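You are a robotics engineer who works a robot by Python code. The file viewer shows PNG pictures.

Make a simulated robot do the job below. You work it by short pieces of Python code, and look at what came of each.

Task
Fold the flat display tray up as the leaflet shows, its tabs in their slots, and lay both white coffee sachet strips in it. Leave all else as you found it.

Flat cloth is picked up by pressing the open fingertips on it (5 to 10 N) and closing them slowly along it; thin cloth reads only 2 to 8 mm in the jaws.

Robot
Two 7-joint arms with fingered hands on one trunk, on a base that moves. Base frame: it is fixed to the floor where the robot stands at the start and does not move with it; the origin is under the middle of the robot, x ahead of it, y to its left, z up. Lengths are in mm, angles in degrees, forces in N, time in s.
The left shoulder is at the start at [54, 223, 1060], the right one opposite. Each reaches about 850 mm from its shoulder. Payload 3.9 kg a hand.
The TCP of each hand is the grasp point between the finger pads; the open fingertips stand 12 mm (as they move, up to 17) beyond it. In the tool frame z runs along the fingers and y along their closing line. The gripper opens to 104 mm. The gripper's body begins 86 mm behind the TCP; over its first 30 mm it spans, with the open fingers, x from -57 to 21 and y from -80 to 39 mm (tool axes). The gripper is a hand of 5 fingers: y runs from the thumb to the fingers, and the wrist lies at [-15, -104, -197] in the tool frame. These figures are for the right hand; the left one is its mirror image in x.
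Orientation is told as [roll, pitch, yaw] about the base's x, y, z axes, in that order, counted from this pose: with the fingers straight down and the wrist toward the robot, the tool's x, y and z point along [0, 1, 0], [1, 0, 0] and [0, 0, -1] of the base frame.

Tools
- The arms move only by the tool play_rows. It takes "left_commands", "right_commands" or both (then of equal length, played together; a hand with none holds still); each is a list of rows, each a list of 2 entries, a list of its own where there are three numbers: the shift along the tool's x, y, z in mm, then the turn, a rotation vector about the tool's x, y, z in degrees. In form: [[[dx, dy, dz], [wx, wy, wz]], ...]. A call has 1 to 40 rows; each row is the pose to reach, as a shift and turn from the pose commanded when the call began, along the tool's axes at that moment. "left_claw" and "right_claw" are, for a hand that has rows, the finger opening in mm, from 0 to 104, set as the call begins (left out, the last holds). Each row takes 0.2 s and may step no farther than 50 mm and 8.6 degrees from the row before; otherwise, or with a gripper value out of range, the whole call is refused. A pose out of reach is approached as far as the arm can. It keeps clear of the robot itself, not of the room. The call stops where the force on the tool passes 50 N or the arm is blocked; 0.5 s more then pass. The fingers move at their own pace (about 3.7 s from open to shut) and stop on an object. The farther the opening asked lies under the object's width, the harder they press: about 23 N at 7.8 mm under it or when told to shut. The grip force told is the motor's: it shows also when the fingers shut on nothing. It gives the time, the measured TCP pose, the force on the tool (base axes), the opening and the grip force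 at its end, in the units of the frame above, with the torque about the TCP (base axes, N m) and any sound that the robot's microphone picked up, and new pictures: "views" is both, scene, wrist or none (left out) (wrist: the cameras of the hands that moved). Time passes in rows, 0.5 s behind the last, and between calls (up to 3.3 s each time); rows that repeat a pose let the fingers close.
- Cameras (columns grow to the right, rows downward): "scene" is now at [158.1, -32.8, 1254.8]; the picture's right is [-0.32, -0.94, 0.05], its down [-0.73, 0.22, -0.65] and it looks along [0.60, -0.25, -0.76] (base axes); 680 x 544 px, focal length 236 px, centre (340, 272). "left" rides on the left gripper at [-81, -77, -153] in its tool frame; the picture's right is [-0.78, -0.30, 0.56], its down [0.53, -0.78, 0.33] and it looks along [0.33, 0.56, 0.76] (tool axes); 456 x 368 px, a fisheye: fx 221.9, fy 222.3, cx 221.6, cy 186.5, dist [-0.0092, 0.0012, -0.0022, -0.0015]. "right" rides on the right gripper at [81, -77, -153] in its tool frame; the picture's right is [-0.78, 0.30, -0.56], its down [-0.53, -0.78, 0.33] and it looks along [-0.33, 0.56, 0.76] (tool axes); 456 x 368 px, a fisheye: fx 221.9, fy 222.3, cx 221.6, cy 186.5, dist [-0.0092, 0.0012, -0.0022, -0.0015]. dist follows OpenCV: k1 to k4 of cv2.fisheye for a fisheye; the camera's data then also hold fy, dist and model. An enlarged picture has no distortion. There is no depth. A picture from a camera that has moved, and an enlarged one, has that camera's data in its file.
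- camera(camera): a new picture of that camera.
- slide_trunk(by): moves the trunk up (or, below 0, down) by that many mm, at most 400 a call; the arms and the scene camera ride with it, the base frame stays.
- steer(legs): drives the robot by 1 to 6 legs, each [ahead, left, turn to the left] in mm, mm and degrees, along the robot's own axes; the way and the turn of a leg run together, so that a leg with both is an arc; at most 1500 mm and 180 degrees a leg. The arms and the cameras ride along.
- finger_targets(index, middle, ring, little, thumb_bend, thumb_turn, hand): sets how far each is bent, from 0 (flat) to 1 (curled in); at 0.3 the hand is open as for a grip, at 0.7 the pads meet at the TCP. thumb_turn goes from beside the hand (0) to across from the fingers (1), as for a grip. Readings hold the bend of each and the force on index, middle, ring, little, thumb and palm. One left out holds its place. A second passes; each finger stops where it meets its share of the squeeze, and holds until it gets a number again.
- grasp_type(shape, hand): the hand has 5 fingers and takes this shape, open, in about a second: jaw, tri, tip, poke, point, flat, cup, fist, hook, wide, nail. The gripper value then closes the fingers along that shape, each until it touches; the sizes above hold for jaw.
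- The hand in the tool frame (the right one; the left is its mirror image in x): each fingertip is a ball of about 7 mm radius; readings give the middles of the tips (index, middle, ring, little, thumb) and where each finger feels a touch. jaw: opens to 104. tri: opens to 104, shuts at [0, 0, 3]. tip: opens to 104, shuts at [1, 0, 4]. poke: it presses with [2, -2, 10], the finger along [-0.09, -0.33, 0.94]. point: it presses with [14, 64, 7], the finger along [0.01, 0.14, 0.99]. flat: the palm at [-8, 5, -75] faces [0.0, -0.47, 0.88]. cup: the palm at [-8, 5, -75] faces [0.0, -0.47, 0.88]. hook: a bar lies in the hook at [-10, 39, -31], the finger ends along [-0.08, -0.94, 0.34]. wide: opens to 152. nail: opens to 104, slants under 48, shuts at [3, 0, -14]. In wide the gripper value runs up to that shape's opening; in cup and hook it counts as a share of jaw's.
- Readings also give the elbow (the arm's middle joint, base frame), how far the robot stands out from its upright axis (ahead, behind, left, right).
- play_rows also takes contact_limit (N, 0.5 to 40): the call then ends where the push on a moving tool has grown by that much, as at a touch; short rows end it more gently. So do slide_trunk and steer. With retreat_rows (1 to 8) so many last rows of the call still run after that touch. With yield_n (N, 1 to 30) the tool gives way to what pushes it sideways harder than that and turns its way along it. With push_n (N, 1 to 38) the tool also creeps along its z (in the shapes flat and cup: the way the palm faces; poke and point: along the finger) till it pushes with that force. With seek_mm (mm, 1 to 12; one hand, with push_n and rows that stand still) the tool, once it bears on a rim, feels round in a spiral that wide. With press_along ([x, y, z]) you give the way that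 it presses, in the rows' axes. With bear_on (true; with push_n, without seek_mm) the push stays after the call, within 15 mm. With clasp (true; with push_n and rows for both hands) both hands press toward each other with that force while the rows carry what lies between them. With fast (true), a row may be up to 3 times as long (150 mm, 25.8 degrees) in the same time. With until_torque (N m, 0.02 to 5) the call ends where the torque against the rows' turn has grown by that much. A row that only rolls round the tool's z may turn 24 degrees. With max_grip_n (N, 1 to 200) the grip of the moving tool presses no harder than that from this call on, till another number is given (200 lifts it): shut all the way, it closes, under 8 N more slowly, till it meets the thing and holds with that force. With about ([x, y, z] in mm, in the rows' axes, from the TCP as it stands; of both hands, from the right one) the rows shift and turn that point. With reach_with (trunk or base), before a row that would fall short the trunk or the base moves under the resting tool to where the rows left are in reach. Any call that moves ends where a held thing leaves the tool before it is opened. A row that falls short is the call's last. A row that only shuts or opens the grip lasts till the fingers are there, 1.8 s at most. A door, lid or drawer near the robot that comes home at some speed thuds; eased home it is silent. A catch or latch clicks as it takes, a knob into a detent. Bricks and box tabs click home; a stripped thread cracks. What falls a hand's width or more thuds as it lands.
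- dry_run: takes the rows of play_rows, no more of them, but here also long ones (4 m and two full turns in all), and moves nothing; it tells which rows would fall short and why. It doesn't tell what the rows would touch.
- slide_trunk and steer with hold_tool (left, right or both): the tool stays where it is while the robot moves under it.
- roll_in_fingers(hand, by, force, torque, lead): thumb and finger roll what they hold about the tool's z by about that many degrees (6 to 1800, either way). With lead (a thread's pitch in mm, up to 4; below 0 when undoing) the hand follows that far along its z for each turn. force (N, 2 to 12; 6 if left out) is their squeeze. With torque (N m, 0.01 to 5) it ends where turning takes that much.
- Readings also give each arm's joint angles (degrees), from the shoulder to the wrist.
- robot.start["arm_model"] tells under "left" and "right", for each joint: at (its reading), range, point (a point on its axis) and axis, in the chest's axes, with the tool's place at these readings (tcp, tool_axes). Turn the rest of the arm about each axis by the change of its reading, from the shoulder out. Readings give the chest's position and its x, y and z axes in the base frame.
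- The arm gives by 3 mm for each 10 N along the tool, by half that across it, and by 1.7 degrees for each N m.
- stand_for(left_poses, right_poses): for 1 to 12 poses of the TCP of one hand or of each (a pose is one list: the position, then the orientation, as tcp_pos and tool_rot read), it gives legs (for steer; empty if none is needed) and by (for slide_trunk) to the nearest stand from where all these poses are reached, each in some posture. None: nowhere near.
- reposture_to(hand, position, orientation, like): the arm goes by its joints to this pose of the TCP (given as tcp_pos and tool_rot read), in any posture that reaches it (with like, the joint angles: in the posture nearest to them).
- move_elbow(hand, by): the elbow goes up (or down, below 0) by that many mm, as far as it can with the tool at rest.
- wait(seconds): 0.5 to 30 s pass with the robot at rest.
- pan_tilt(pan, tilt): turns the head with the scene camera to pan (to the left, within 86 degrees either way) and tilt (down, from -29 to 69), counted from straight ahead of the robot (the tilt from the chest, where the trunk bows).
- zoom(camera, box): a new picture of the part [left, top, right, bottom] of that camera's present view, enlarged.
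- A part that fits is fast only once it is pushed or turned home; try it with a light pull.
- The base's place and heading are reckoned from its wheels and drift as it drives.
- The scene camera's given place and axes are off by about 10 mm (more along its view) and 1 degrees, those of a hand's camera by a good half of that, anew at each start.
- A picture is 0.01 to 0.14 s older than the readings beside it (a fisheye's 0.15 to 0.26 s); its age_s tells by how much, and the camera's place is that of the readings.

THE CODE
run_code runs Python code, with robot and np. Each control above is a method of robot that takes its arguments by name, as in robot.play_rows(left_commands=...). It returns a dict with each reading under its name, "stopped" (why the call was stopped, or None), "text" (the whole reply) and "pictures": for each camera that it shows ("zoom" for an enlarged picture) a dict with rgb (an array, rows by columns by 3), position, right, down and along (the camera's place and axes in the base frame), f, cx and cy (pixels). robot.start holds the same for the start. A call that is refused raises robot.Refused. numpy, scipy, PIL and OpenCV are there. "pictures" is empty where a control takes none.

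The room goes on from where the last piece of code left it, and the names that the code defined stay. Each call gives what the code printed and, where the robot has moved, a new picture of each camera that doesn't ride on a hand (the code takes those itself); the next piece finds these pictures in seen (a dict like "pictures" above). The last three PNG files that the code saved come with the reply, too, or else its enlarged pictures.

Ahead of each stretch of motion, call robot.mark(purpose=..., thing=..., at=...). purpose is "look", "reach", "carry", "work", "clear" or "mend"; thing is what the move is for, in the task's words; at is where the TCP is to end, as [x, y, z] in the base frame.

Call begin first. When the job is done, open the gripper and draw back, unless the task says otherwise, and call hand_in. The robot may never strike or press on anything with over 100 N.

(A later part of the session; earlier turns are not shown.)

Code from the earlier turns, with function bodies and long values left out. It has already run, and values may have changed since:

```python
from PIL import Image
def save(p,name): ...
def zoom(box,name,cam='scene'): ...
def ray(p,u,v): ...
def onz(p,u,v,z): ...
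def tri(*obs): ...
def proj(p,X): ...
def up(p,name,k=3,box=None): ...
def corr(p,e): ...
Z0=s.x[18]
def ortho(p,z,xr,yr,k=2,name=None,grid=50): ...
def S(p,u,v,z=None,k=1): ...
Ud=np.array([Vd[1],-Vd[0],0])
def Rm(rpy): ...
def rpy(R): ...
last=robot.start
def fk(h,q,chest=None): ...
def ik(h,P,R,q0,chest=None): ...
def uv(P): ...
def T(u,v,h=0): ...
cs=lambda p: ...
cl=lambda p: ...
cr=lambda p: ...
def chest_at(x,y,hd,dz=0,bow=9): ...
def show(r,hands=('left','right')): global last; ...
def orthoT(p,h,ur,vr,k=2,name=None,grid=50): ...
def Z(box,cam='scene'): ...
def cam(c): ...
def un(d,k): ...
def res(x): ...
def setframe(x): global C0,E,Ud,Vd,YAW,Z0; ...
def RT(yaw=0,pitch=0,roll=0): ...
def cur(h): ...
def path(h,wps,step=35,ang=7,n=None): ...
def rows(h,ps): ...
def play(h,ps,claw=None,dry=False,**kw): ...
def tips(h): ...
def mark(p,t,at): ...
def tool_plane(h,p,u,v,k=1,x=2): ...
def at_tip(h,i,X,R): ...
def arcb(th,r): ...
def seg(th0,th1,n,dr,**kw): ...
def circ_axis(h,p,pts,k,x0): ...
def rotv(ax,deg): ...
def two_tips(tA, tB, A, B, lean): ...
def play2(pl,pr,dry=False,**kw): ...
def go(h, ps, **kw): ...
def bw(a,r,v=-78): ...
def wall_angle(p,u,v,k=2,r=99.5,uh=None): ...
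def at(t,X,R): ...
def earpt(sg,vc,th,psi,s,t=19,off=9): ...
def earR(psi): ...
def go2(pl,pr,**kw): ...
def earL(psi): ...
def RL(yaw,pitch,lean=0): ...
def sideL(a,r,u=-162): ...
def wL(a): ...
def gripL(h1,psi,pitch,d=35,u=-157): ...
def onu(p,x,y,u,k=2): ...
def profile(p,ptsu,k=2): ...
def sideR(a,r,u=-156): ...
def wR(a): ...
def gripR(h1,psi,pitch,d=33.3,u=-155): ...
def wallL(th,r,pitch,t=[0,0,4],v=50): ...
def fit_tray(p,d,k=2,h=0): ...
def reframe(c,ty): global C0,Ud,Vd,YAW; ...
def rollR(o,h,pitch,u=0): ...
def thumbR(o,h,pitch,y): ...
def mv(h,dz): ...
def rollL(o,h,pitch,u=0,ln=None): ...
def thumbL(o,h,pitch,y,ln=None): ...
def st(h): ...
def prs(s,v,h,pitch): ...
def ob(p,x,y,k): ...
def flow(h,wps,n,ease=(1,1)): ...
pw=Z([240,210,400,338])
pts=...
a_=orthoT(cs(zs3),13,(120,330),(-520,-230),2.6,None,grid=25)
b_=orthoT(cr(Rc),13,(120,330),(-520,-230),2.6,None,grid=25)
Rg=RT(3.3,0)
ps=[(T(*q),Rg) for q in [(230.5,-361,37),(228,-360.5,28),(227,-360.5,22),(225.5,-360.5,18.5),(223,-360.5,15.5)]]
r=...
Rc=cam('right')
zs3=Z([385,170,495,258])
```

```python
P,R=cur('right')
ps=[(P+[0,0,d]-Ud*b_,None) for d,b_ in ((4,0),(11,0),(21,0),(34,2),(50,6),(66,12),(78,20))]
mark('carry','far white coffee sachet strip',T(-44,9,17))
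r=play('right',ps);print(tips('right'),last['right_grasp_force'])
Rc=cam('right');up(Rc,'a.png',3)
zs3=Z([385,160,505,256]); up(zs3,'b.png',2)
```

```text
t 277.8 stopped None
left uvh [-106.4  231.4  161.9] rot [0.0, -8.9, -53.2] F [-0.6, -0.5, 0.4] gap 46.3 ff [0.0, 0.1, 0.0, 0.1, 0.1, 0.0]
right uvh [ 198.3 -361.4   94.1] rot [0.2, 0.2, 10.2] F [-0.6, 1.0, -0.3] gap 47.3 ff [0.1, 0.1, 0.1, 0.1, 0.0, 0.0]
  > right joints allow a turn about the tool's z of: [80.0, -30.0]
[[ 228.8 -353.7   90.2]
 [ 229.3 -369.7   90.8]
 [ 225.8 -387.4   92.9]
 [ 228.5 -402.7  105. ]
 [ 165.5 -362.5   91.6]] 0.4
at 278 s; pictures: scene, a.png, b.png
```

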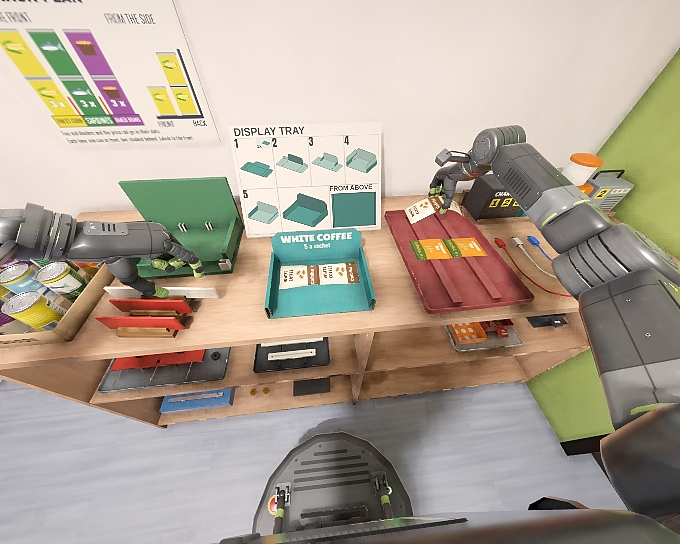

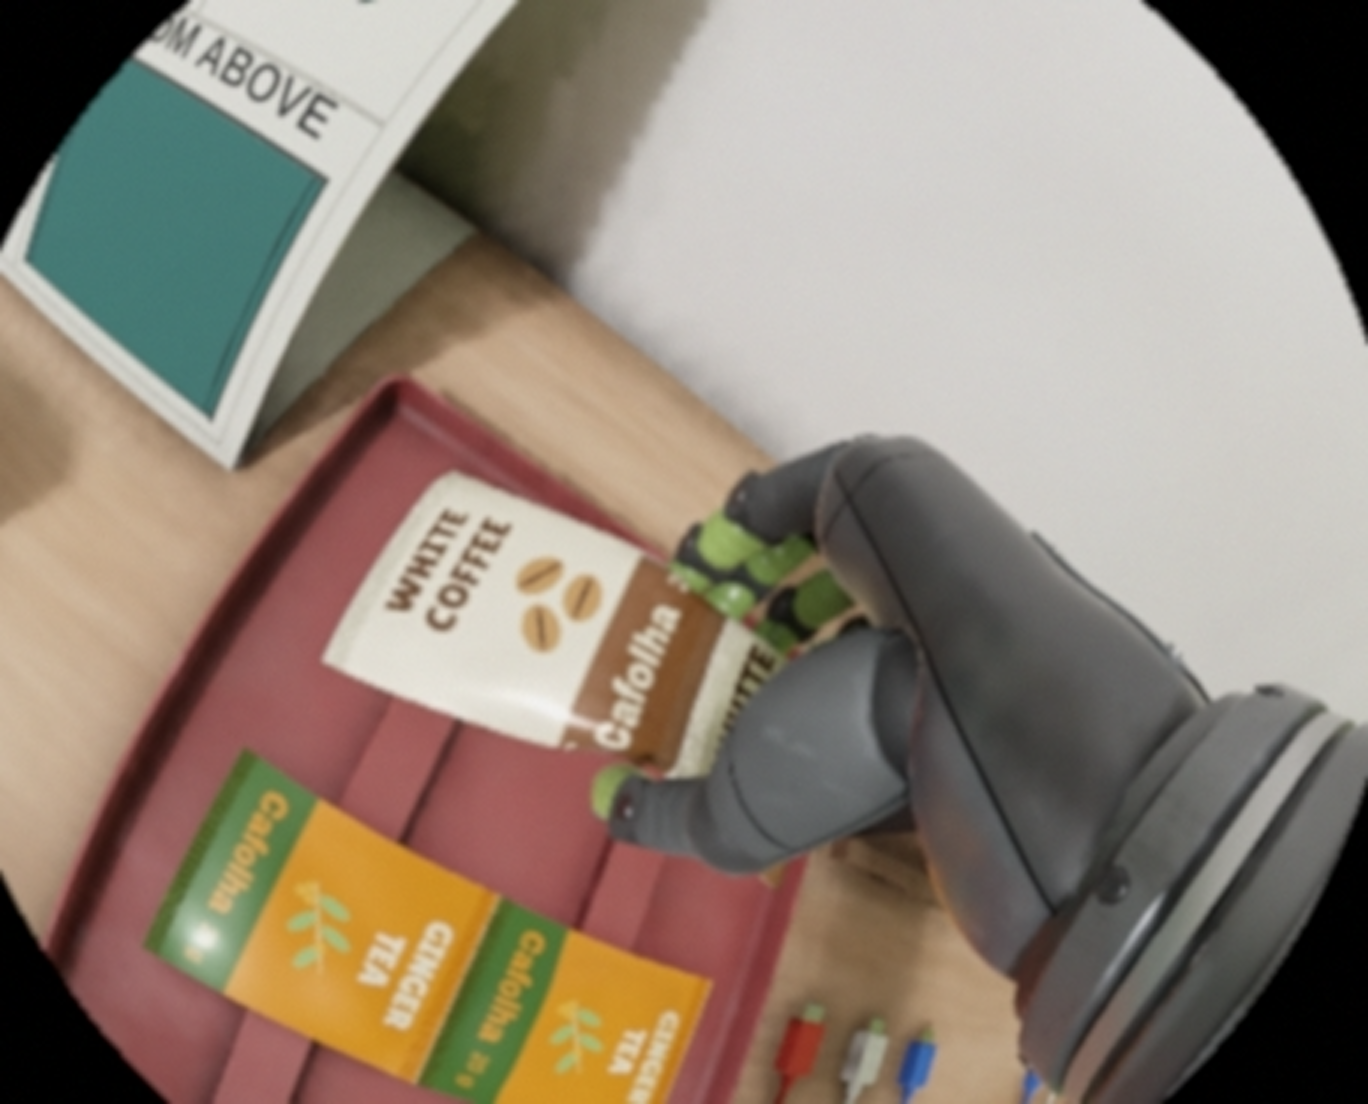

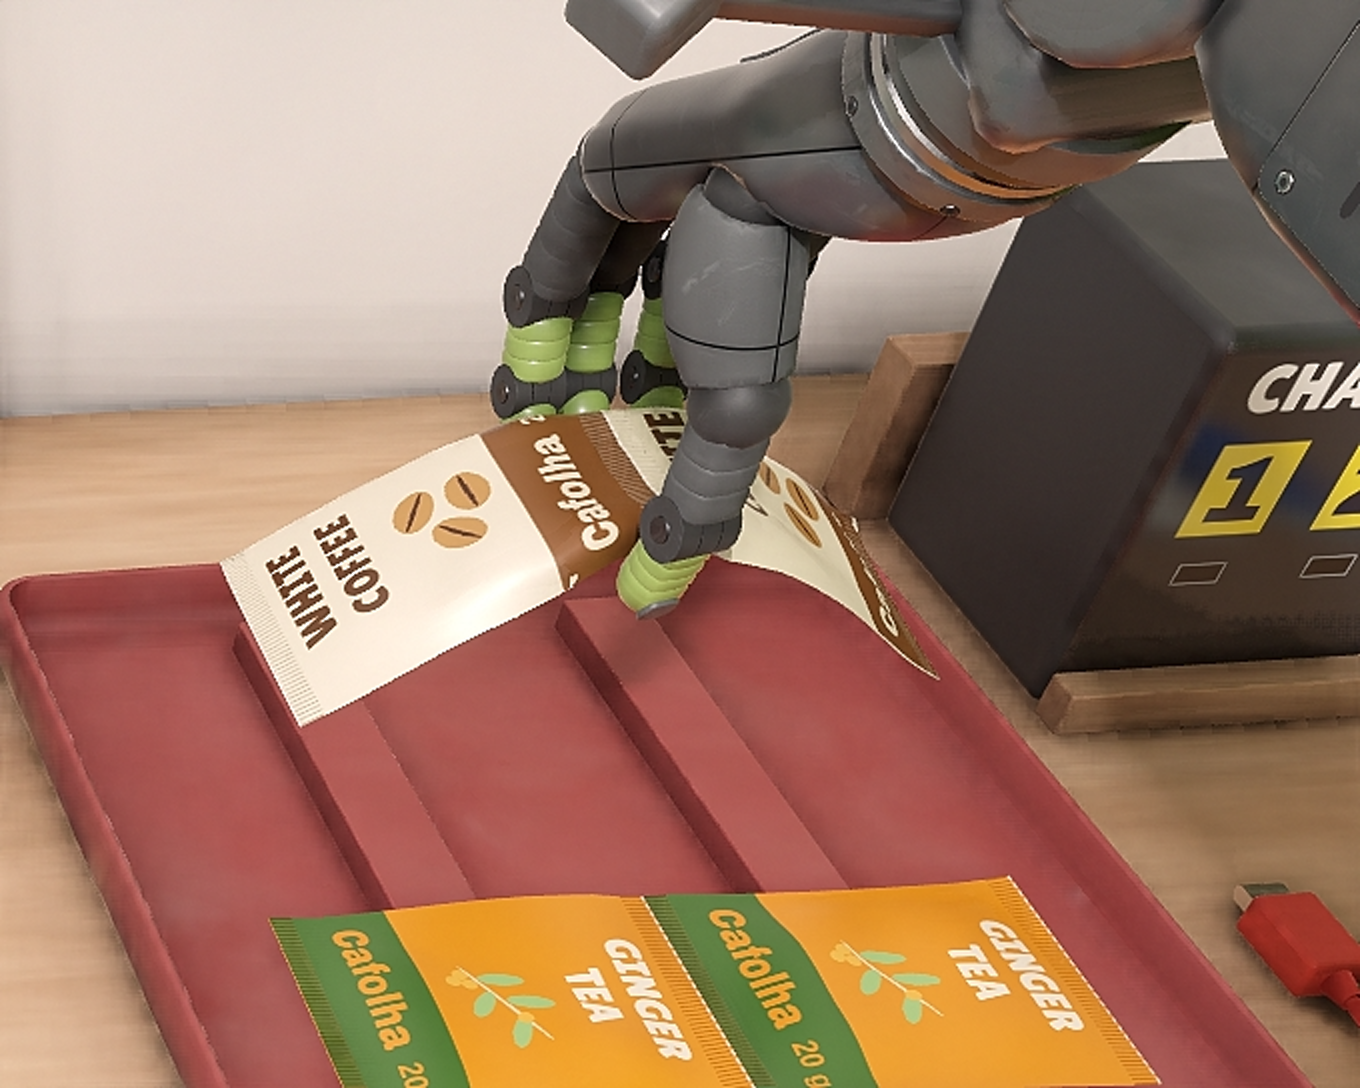

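```python
P,R=cur('right')
for n,(a,c_) in {'BL':((219,563),(452,470)),'FL':((301,727),(321,659)),'FR':((941,681),(772,886))}.items():
    X,e_=tri(ob(cs(zs3),*a,2),ob(cr(Rc),*c_,3));print(n,uv(X),e_,R.T@(X-P))
ps=flow('right',[(T(70,-335,118),RT(2)),(T(-10,-235,126),RT(1)),(T(-36,-22,122),RT(-1,-2)),(T(-40,7,88),RT(-1,-3))],24)
mark('carry','far white coffee sachet strip',T(-41,8,16))
r=play('right',ps);print(tips('right'))
Rc=cam('right');up(Rc,'a.png',3)
pw=Z([240,210,400,338]); up(pw,'b.png',2); Lc=cam('left');up(Lc,'c.png',3)
```

```text
BL [ 236.4 -278.4   53.7] [2.5, 2.5] [80.5 43.  40.6]
FL [ 158.9 -277.9   54.6] [1.9, 1.9] [ 85.6 -34.3  40. ]
FR [ 169.5 -461.8   48.8] [0.9, 0.9] [-98.7 -34.4  45.1]
t 284.0 stopped None
left uvh [-105.3  232.1  162.2] rot [0.0, -8.9, -53.2] F [0.6, -0.3, -0.4] gap 46.3 ff [0.1, 0.1, 0.0, 0.1, 0.0, 0.1]
right uvh [-35.9   8.   84.8] rot [-0.2, -3.2, 6.0] F [0.3, 0.2, 0.5] gap 41.4 ff [0.0, 0.1, 0.0, 0.0, 0.0, 0.0]
  > right joints allow a turn about the tool's z of: [110.0, -240.0]
[[ -7.8  13.9  82.6]
 [ -9.1  -2.9  82.5]
 [-13.6 -19.9  86.4]
 [-12.7 -35.   98.7]
 [-64.6   8.2  80.7]]
at 284 s; pictures: scene, a.png, b.png, c.png
```

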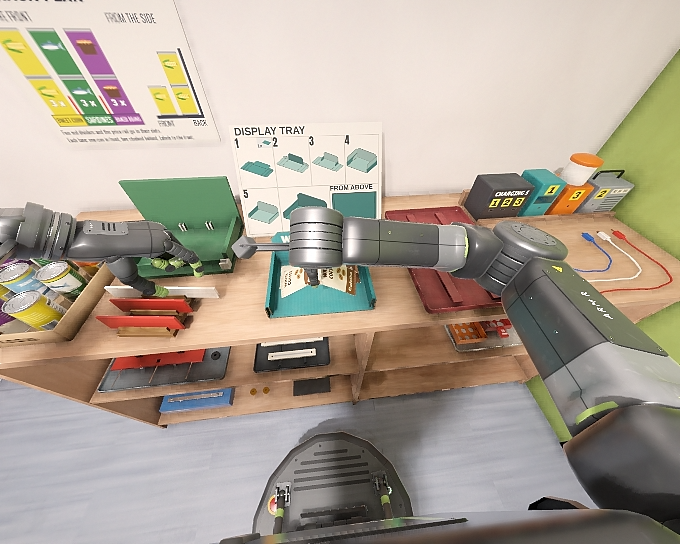

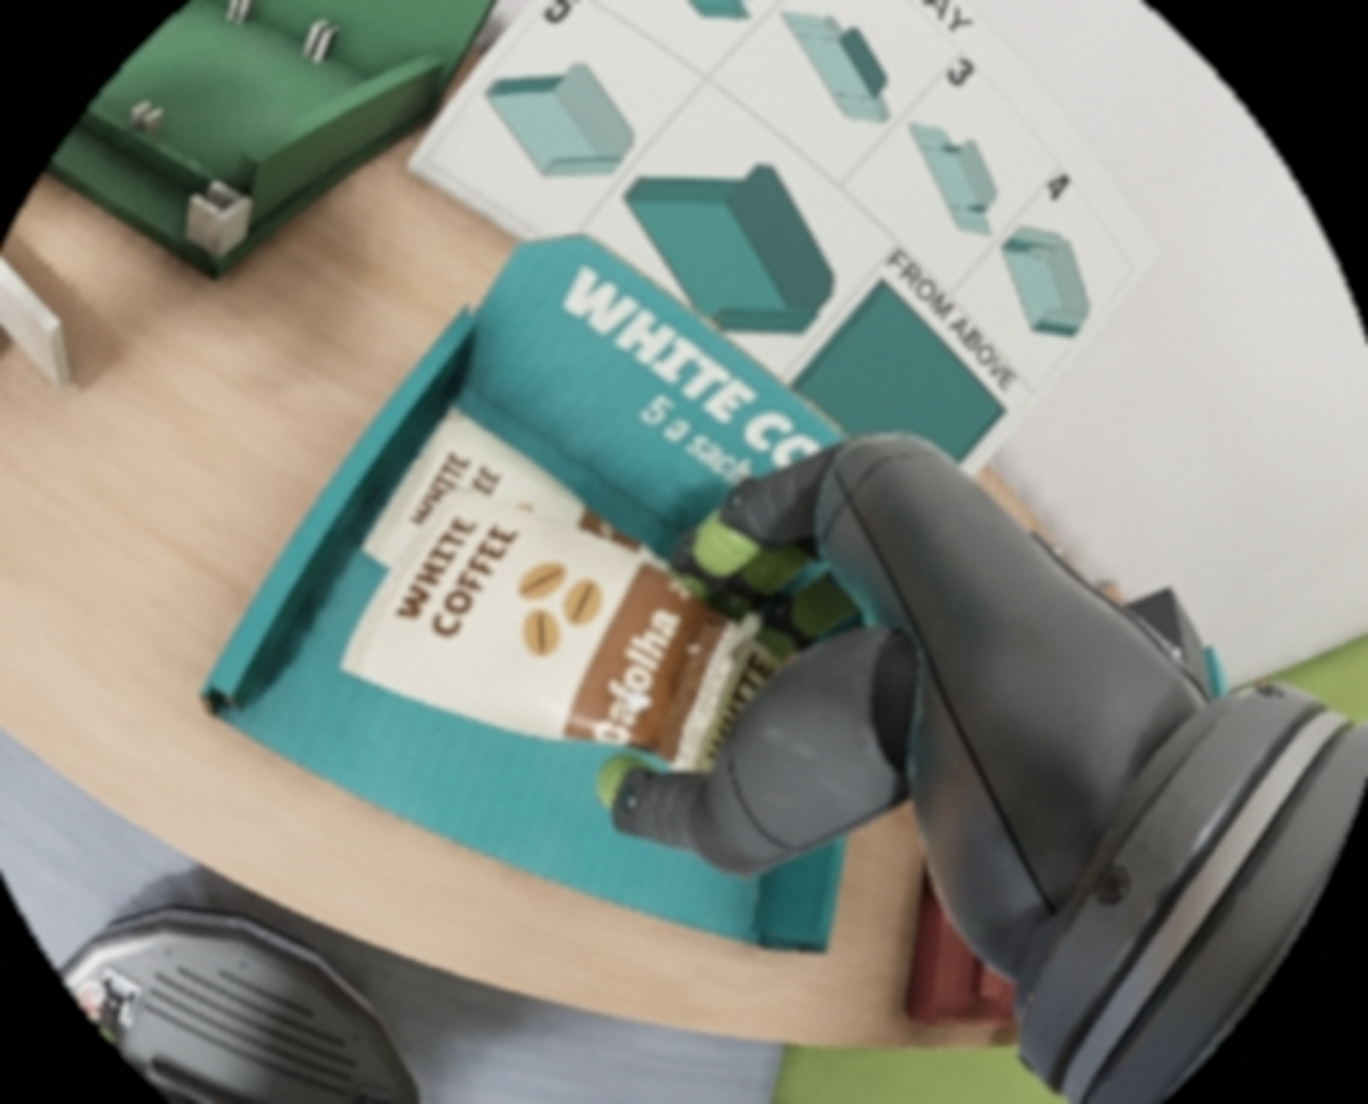

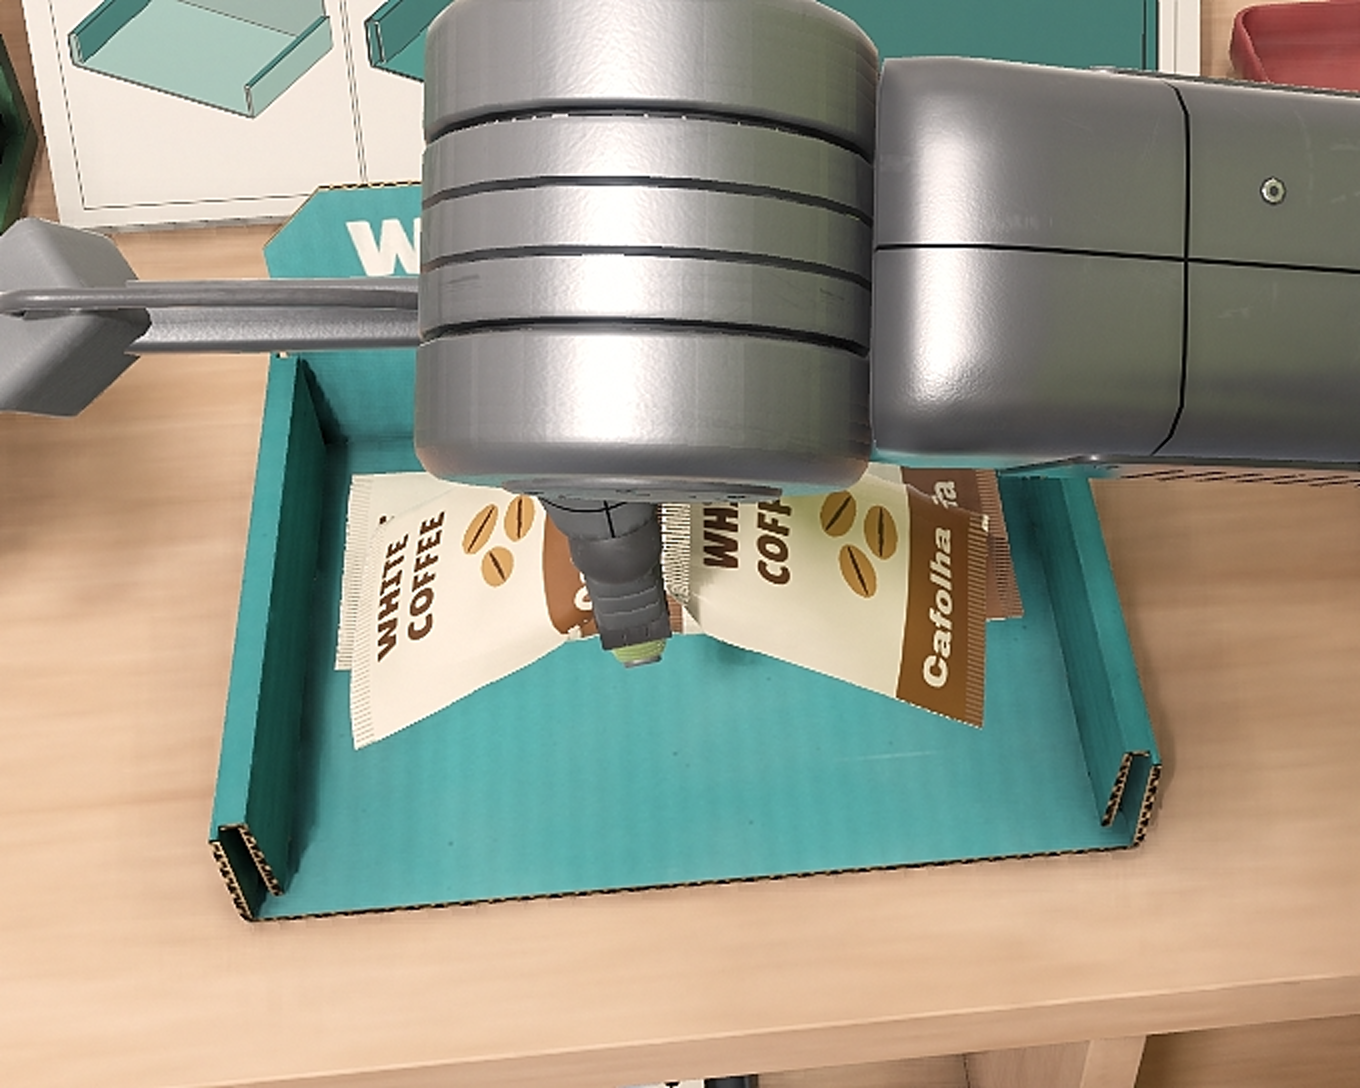

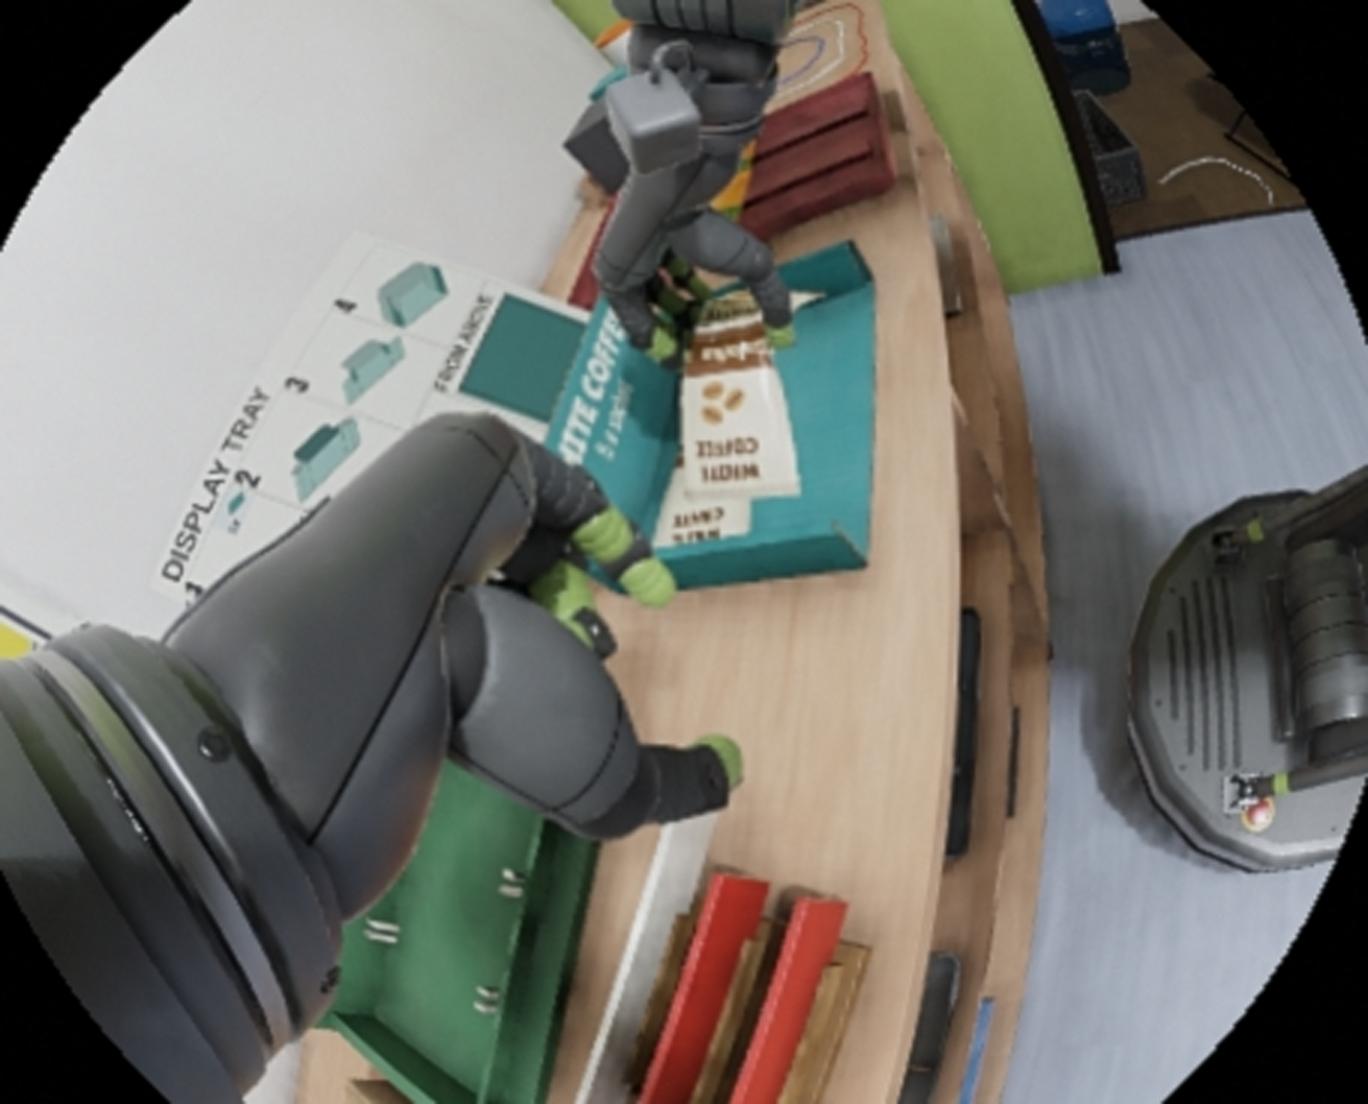

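```python
XL=uv(tri(ob(cs(pw),356,750,2),ob(cr(Rc),340,665,3),ob(cl(Lc),801,494,3))[0]);XR=uv(tri(ob(cs(pw),983,729,2),ob(cl(Lc),823,294,3))[0]);print(XL,XR)
du=float(np.clip(-80-min(XL[0],XR[0]),-10,4));dv=float(np.clip(-(XL[1]+XR[1])/2,-4,4));u0,v0,_=uv(cur('right')[0]);print(du,dv)
ps=flow('right',[(T(u0+du,v0+dv,60),RT(-.5,-4)),(T(u0+du,v0+dv,17),RT(-.5,-5))],7,ease=(0,1))
mark('carry','far white coffee sachet strip',ps[-1][0])
r=play('right',ps);print(tips('right'))
Lc=cam('left');Rc=cam('right');up({'rgb':np.hstack([Lc['rgb'],Rc['rgb']])},'a.png',1.9)
P,R=cur('right')
ps=[(P+np.array([0,0,10.])*t,RT(-.5,-5-7*t)) for t in np.linspace(0,1,8)[1:]]
mark('clear','far white coffee sachet strip',ps[-1][0])
r=go('right',ps,claw=88);print(tips('right'))
Lc=cam('left');Rc=cam('right');up({'rgb':np.hstack([Lc['rgb'],Rc['rgb']])},'c.png',1.9);up(Z([200,70,310,190],'left'),'d.png',2)
```

```text
[-63.2  89.3  36.6] [-65.1 -79.7  31.6]
-10.0 -4.0
t 285.8 stopped None
left uvh [-105.4  232.1  162.2] rot [0.0, -8.9, -53.2] F [0.2, 0.3, 0.9] gap 46.3 ff [0.1, 0.0, 0.0, 0.0, 0.0, 0.0]
right uvh [-46.    4.2  18.3] rot [-0.1, -4.7, 6.3] F [0.0, -0.7, 0.2] gap 41.4 ff [0.1, 0.0, 0.0, 0.0, 0.1, 0.0]
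  > right joints allow a turn about the tool's z of: [90.0, -240.0]
[[-17.9  10.3  16.8]
 [-19.1  -6.6  16.7]
 [-23.6 -23.6  20.4]
 [-23.  -38.7  32.8]
 [-74.9   5.2  13.4]]
t 288.0 stopped None
left uvh [-105.5  232.1  162.2] rot [0.0, -8.9, -53.2] F [1.2, 0.0, -0.6] gap 46.3 ff [0.0, 0.0, 0.0, 0.0, 0.0, 0.0]
right uvh [-45.9   5.6  27.4] rot [0.0, -12.0, 6.3] F [-0.1, 0.6, -0.5] gap 87.5 ff [0.0, 0.1, 0.0, 0.0, 0.0, 0.1]
  > right joints allow a turn about the tool's z of: [80.0, -250.0]
[[  4.4  11.   33.6]
 [  5.2  -5.5  33.9]
 [  4.1 -23.9  37.5]
 [  0.9 -37.7  53.7]
 [-96.1   6.7  13.4]]
at 288 s; pictures: scene, a.png, c.png, d.png
```

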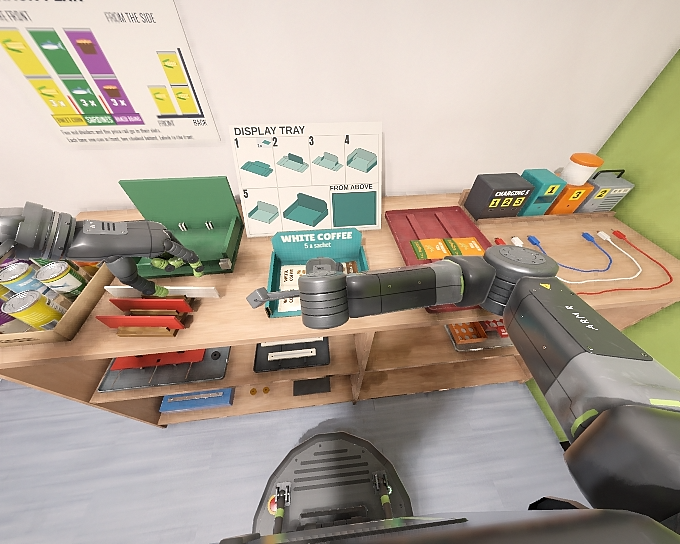

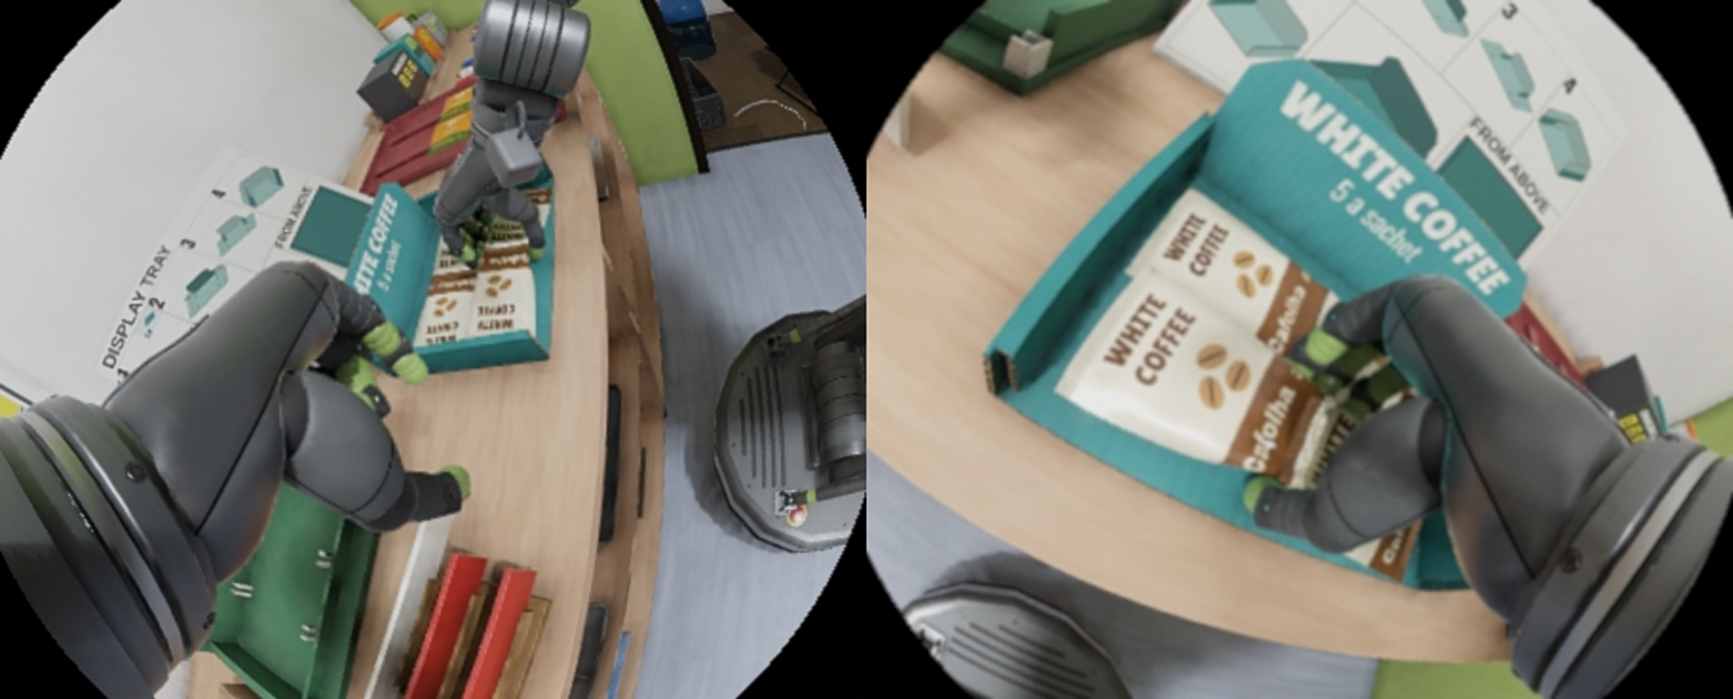

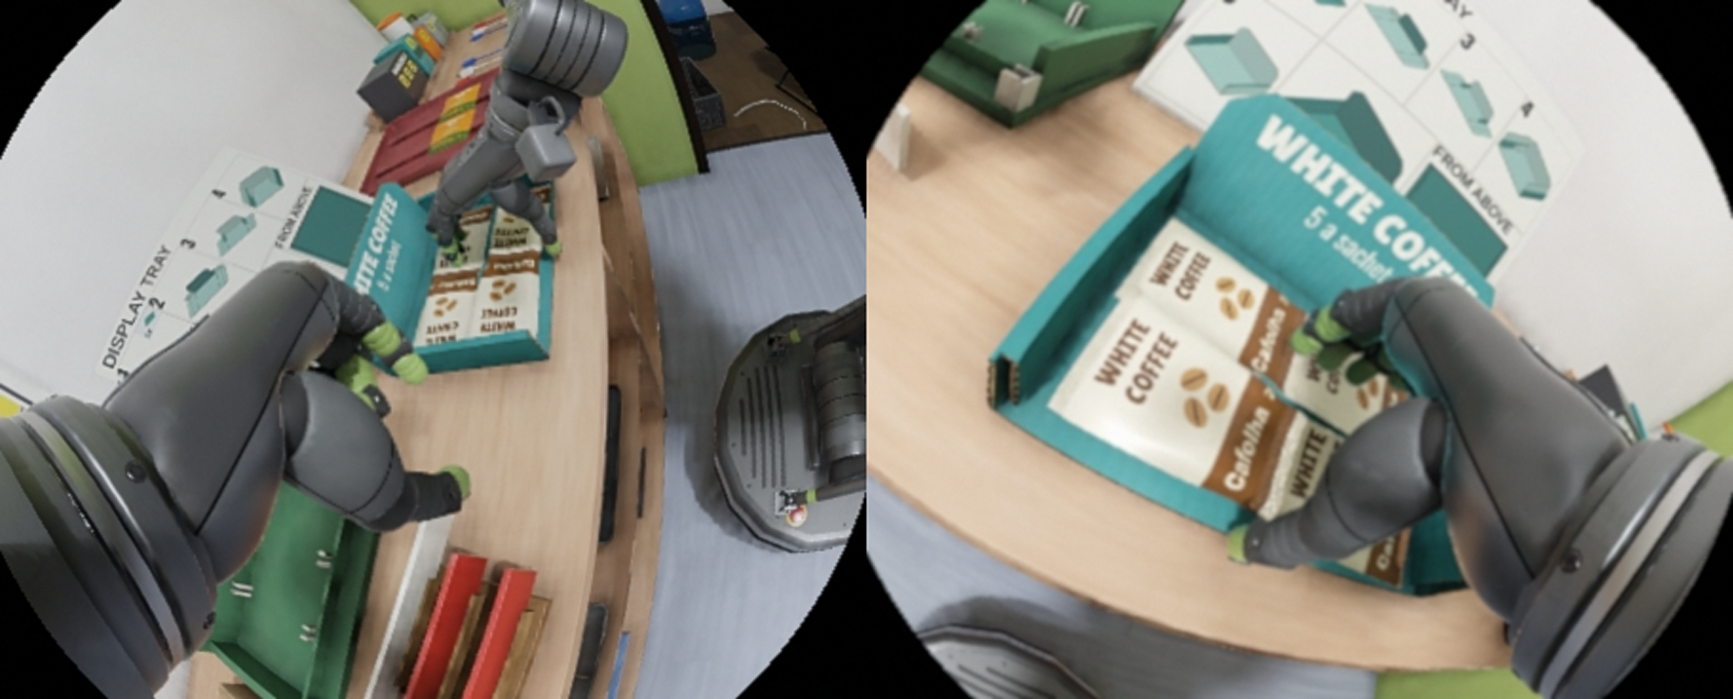

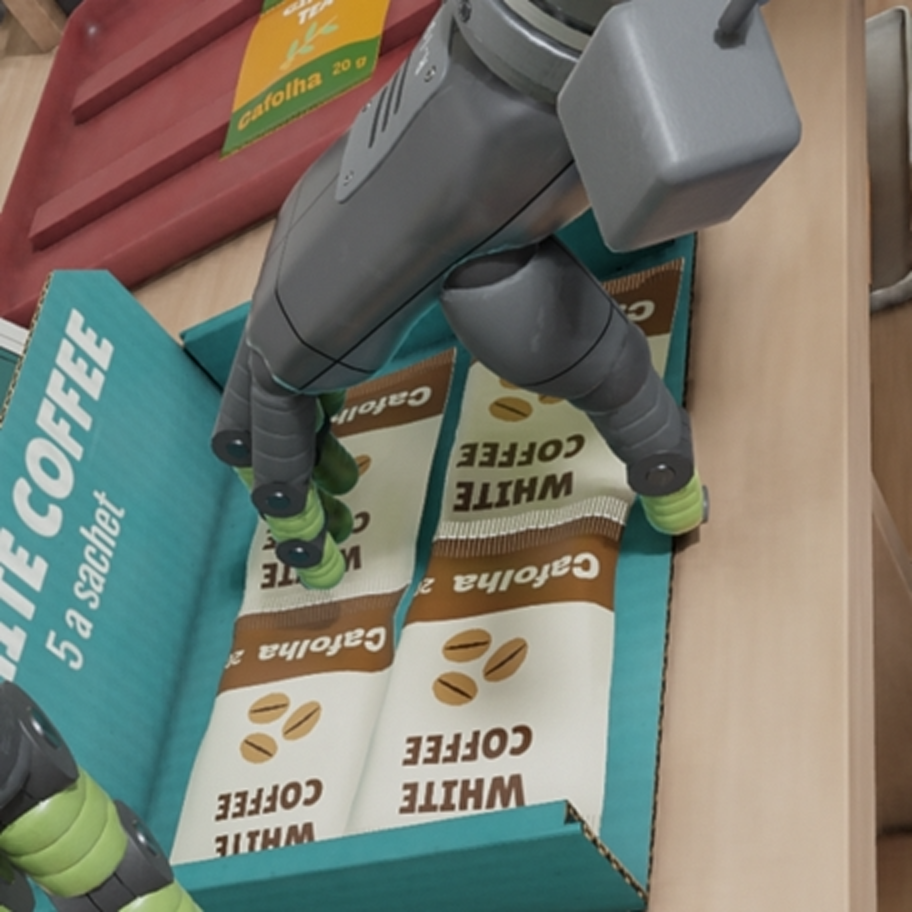

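```python
ps=flow('right',[(T(-52,-5,85),RT(0,-12)),(T(-105,-240,170),RT(35,-10))],12)
txt=robot.dry_run(right_commands=rows('right',ps))['text'];print(txt[:60])
assert txt.startswith('every row')
mark('clear','display tray',ps[-1][0])
go('right',ps)
pw=Z([240,210,400,338]); up(pw,'a.png',2)
pa=Z([255,290,295,322]);pb=Z([350,285,390,317]);pc=Z([255,240,295,272]);pd=Z([340,232,380,264])
up({'rgb':np.vstack([np.hstack([pc['rgb'],pd['rgb']]),np.hstack([pa['rgb'],pb['rgb']])])},'b.png',1)
Lc=cam('left');Rc=cam('right');up({'rgb':np.hstack([Lc['rgb'],Rc['rgb']])},'c.png',1.9)
```

```text
every row is in reach
right fingertips at the last pose, as 
t 291.6 stopped None
left uvh [-107.4  231.6  161.9] rot [0.1, -8.9, -53.2] F [0.4, 0.1, 0.4] gap 46.3 ff [0.0, 0.1, 0.0, 0.1, 0.0, 0.0]
right uvh [-105.4 -239.4  168.7] rot [-0.3, -10.2, 41.7] F [0.4, -1.0, -0.4] gap 87.5 ff [0.0, 0.0, 0.0, 0.0, 0.1, 0.1]
  > right joints allow a turn about the tool's z of: [130.0, -200.0]
at 292 s; pictures: scene, a.png, b.png, c.png
```

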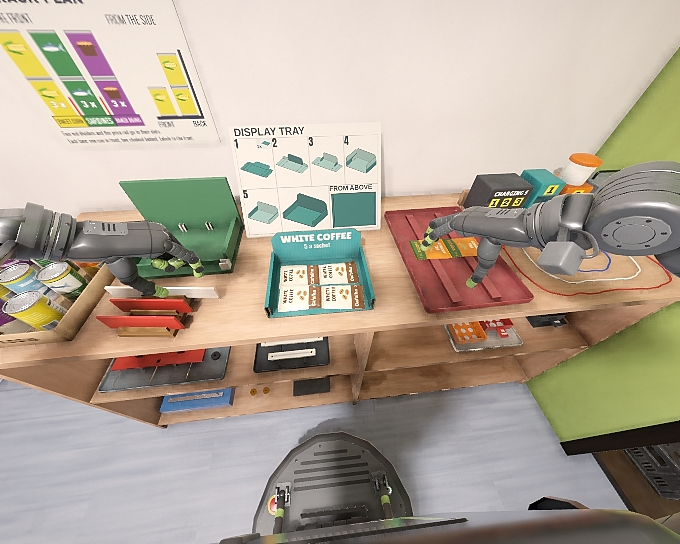

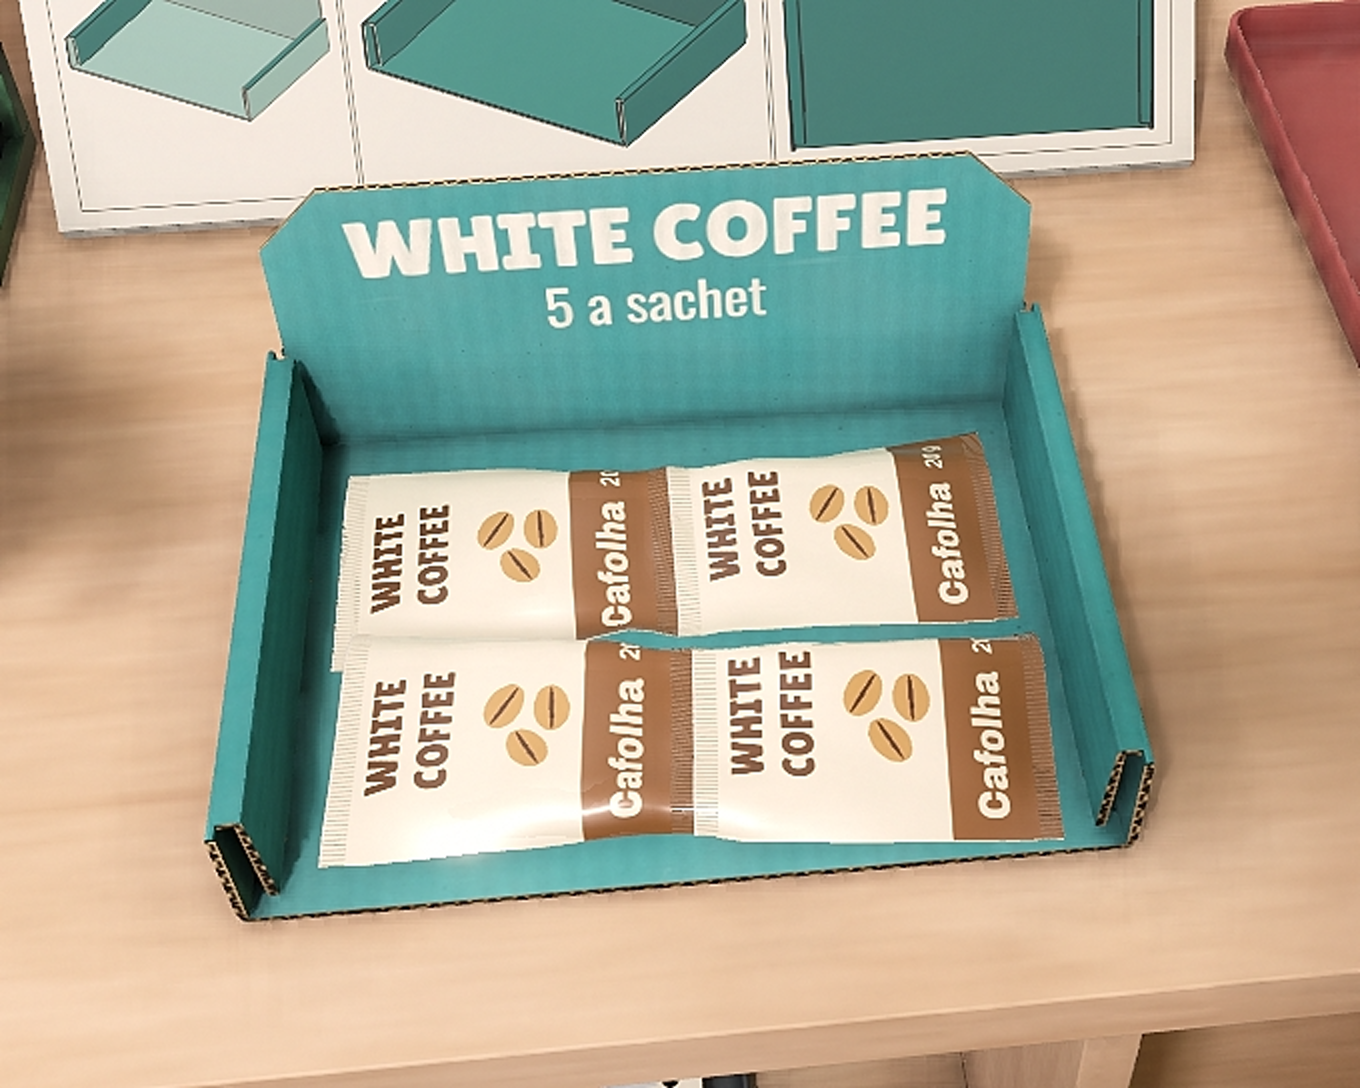

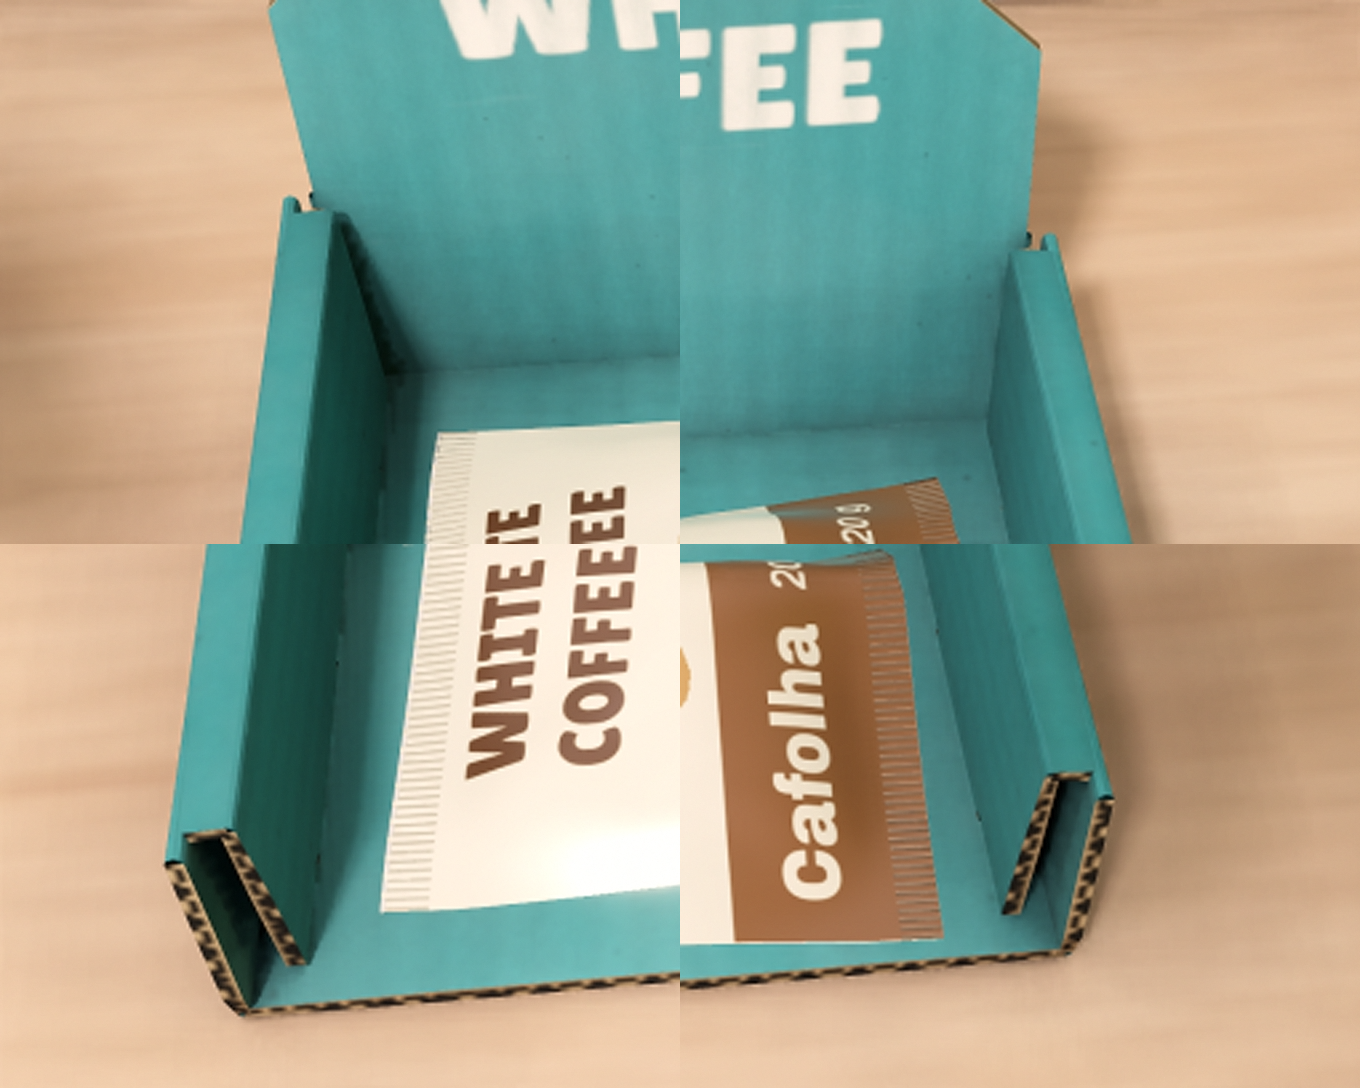

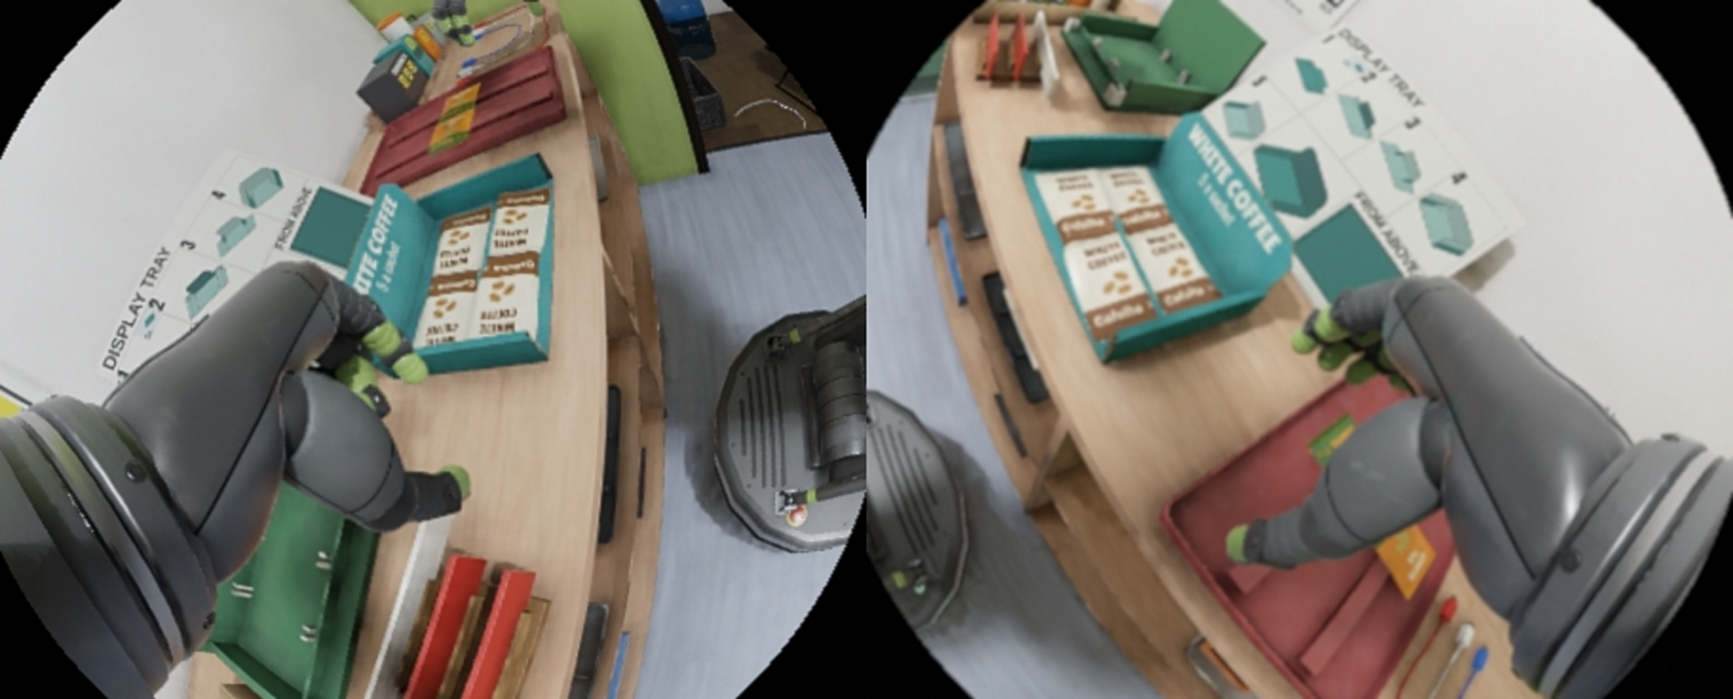

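```python
c,ty=fit_tray(pw,{'HL':(253,917),'HR':(1127,844),'IL':(323,443),'IR':(1002,402)});reframe(c,ty)
for n,q in {'TL':(315,189),'TR':(969,152)}.items():
    X=uv(S(pw,*q,z=Z0+97.5,k=2));print(n,X,'lean',np.degrees(np.arctan2(X[0]-89.7,98.9)).round(1))
print([uv(S(pw,*q,z=Z0+3,k=2)) for q in [(318,867),(1063,838),(348,476),(977,432)]])
up(Z([0,150,680,400]),'a.png',2)
```

```text
centre [0.2 0.4] yaw 0.07 res [[-0.1, 0.3], [-0.3, 0.4], [-0.4, -0.8], [0.9, 0.1]]
TL [98.2 99.  97.5] lean 4.9
TR [ 98.9 -97.5  97.5] lean 5.3
[array([-77.5, 103.1,   3. ]), array([ -87.8, -102.6,    3. ]), array([ 70. , 103.8,   3. ]), array([  71.2, -101.8,    3. ])]
at 292 s; pictures: a.png
```

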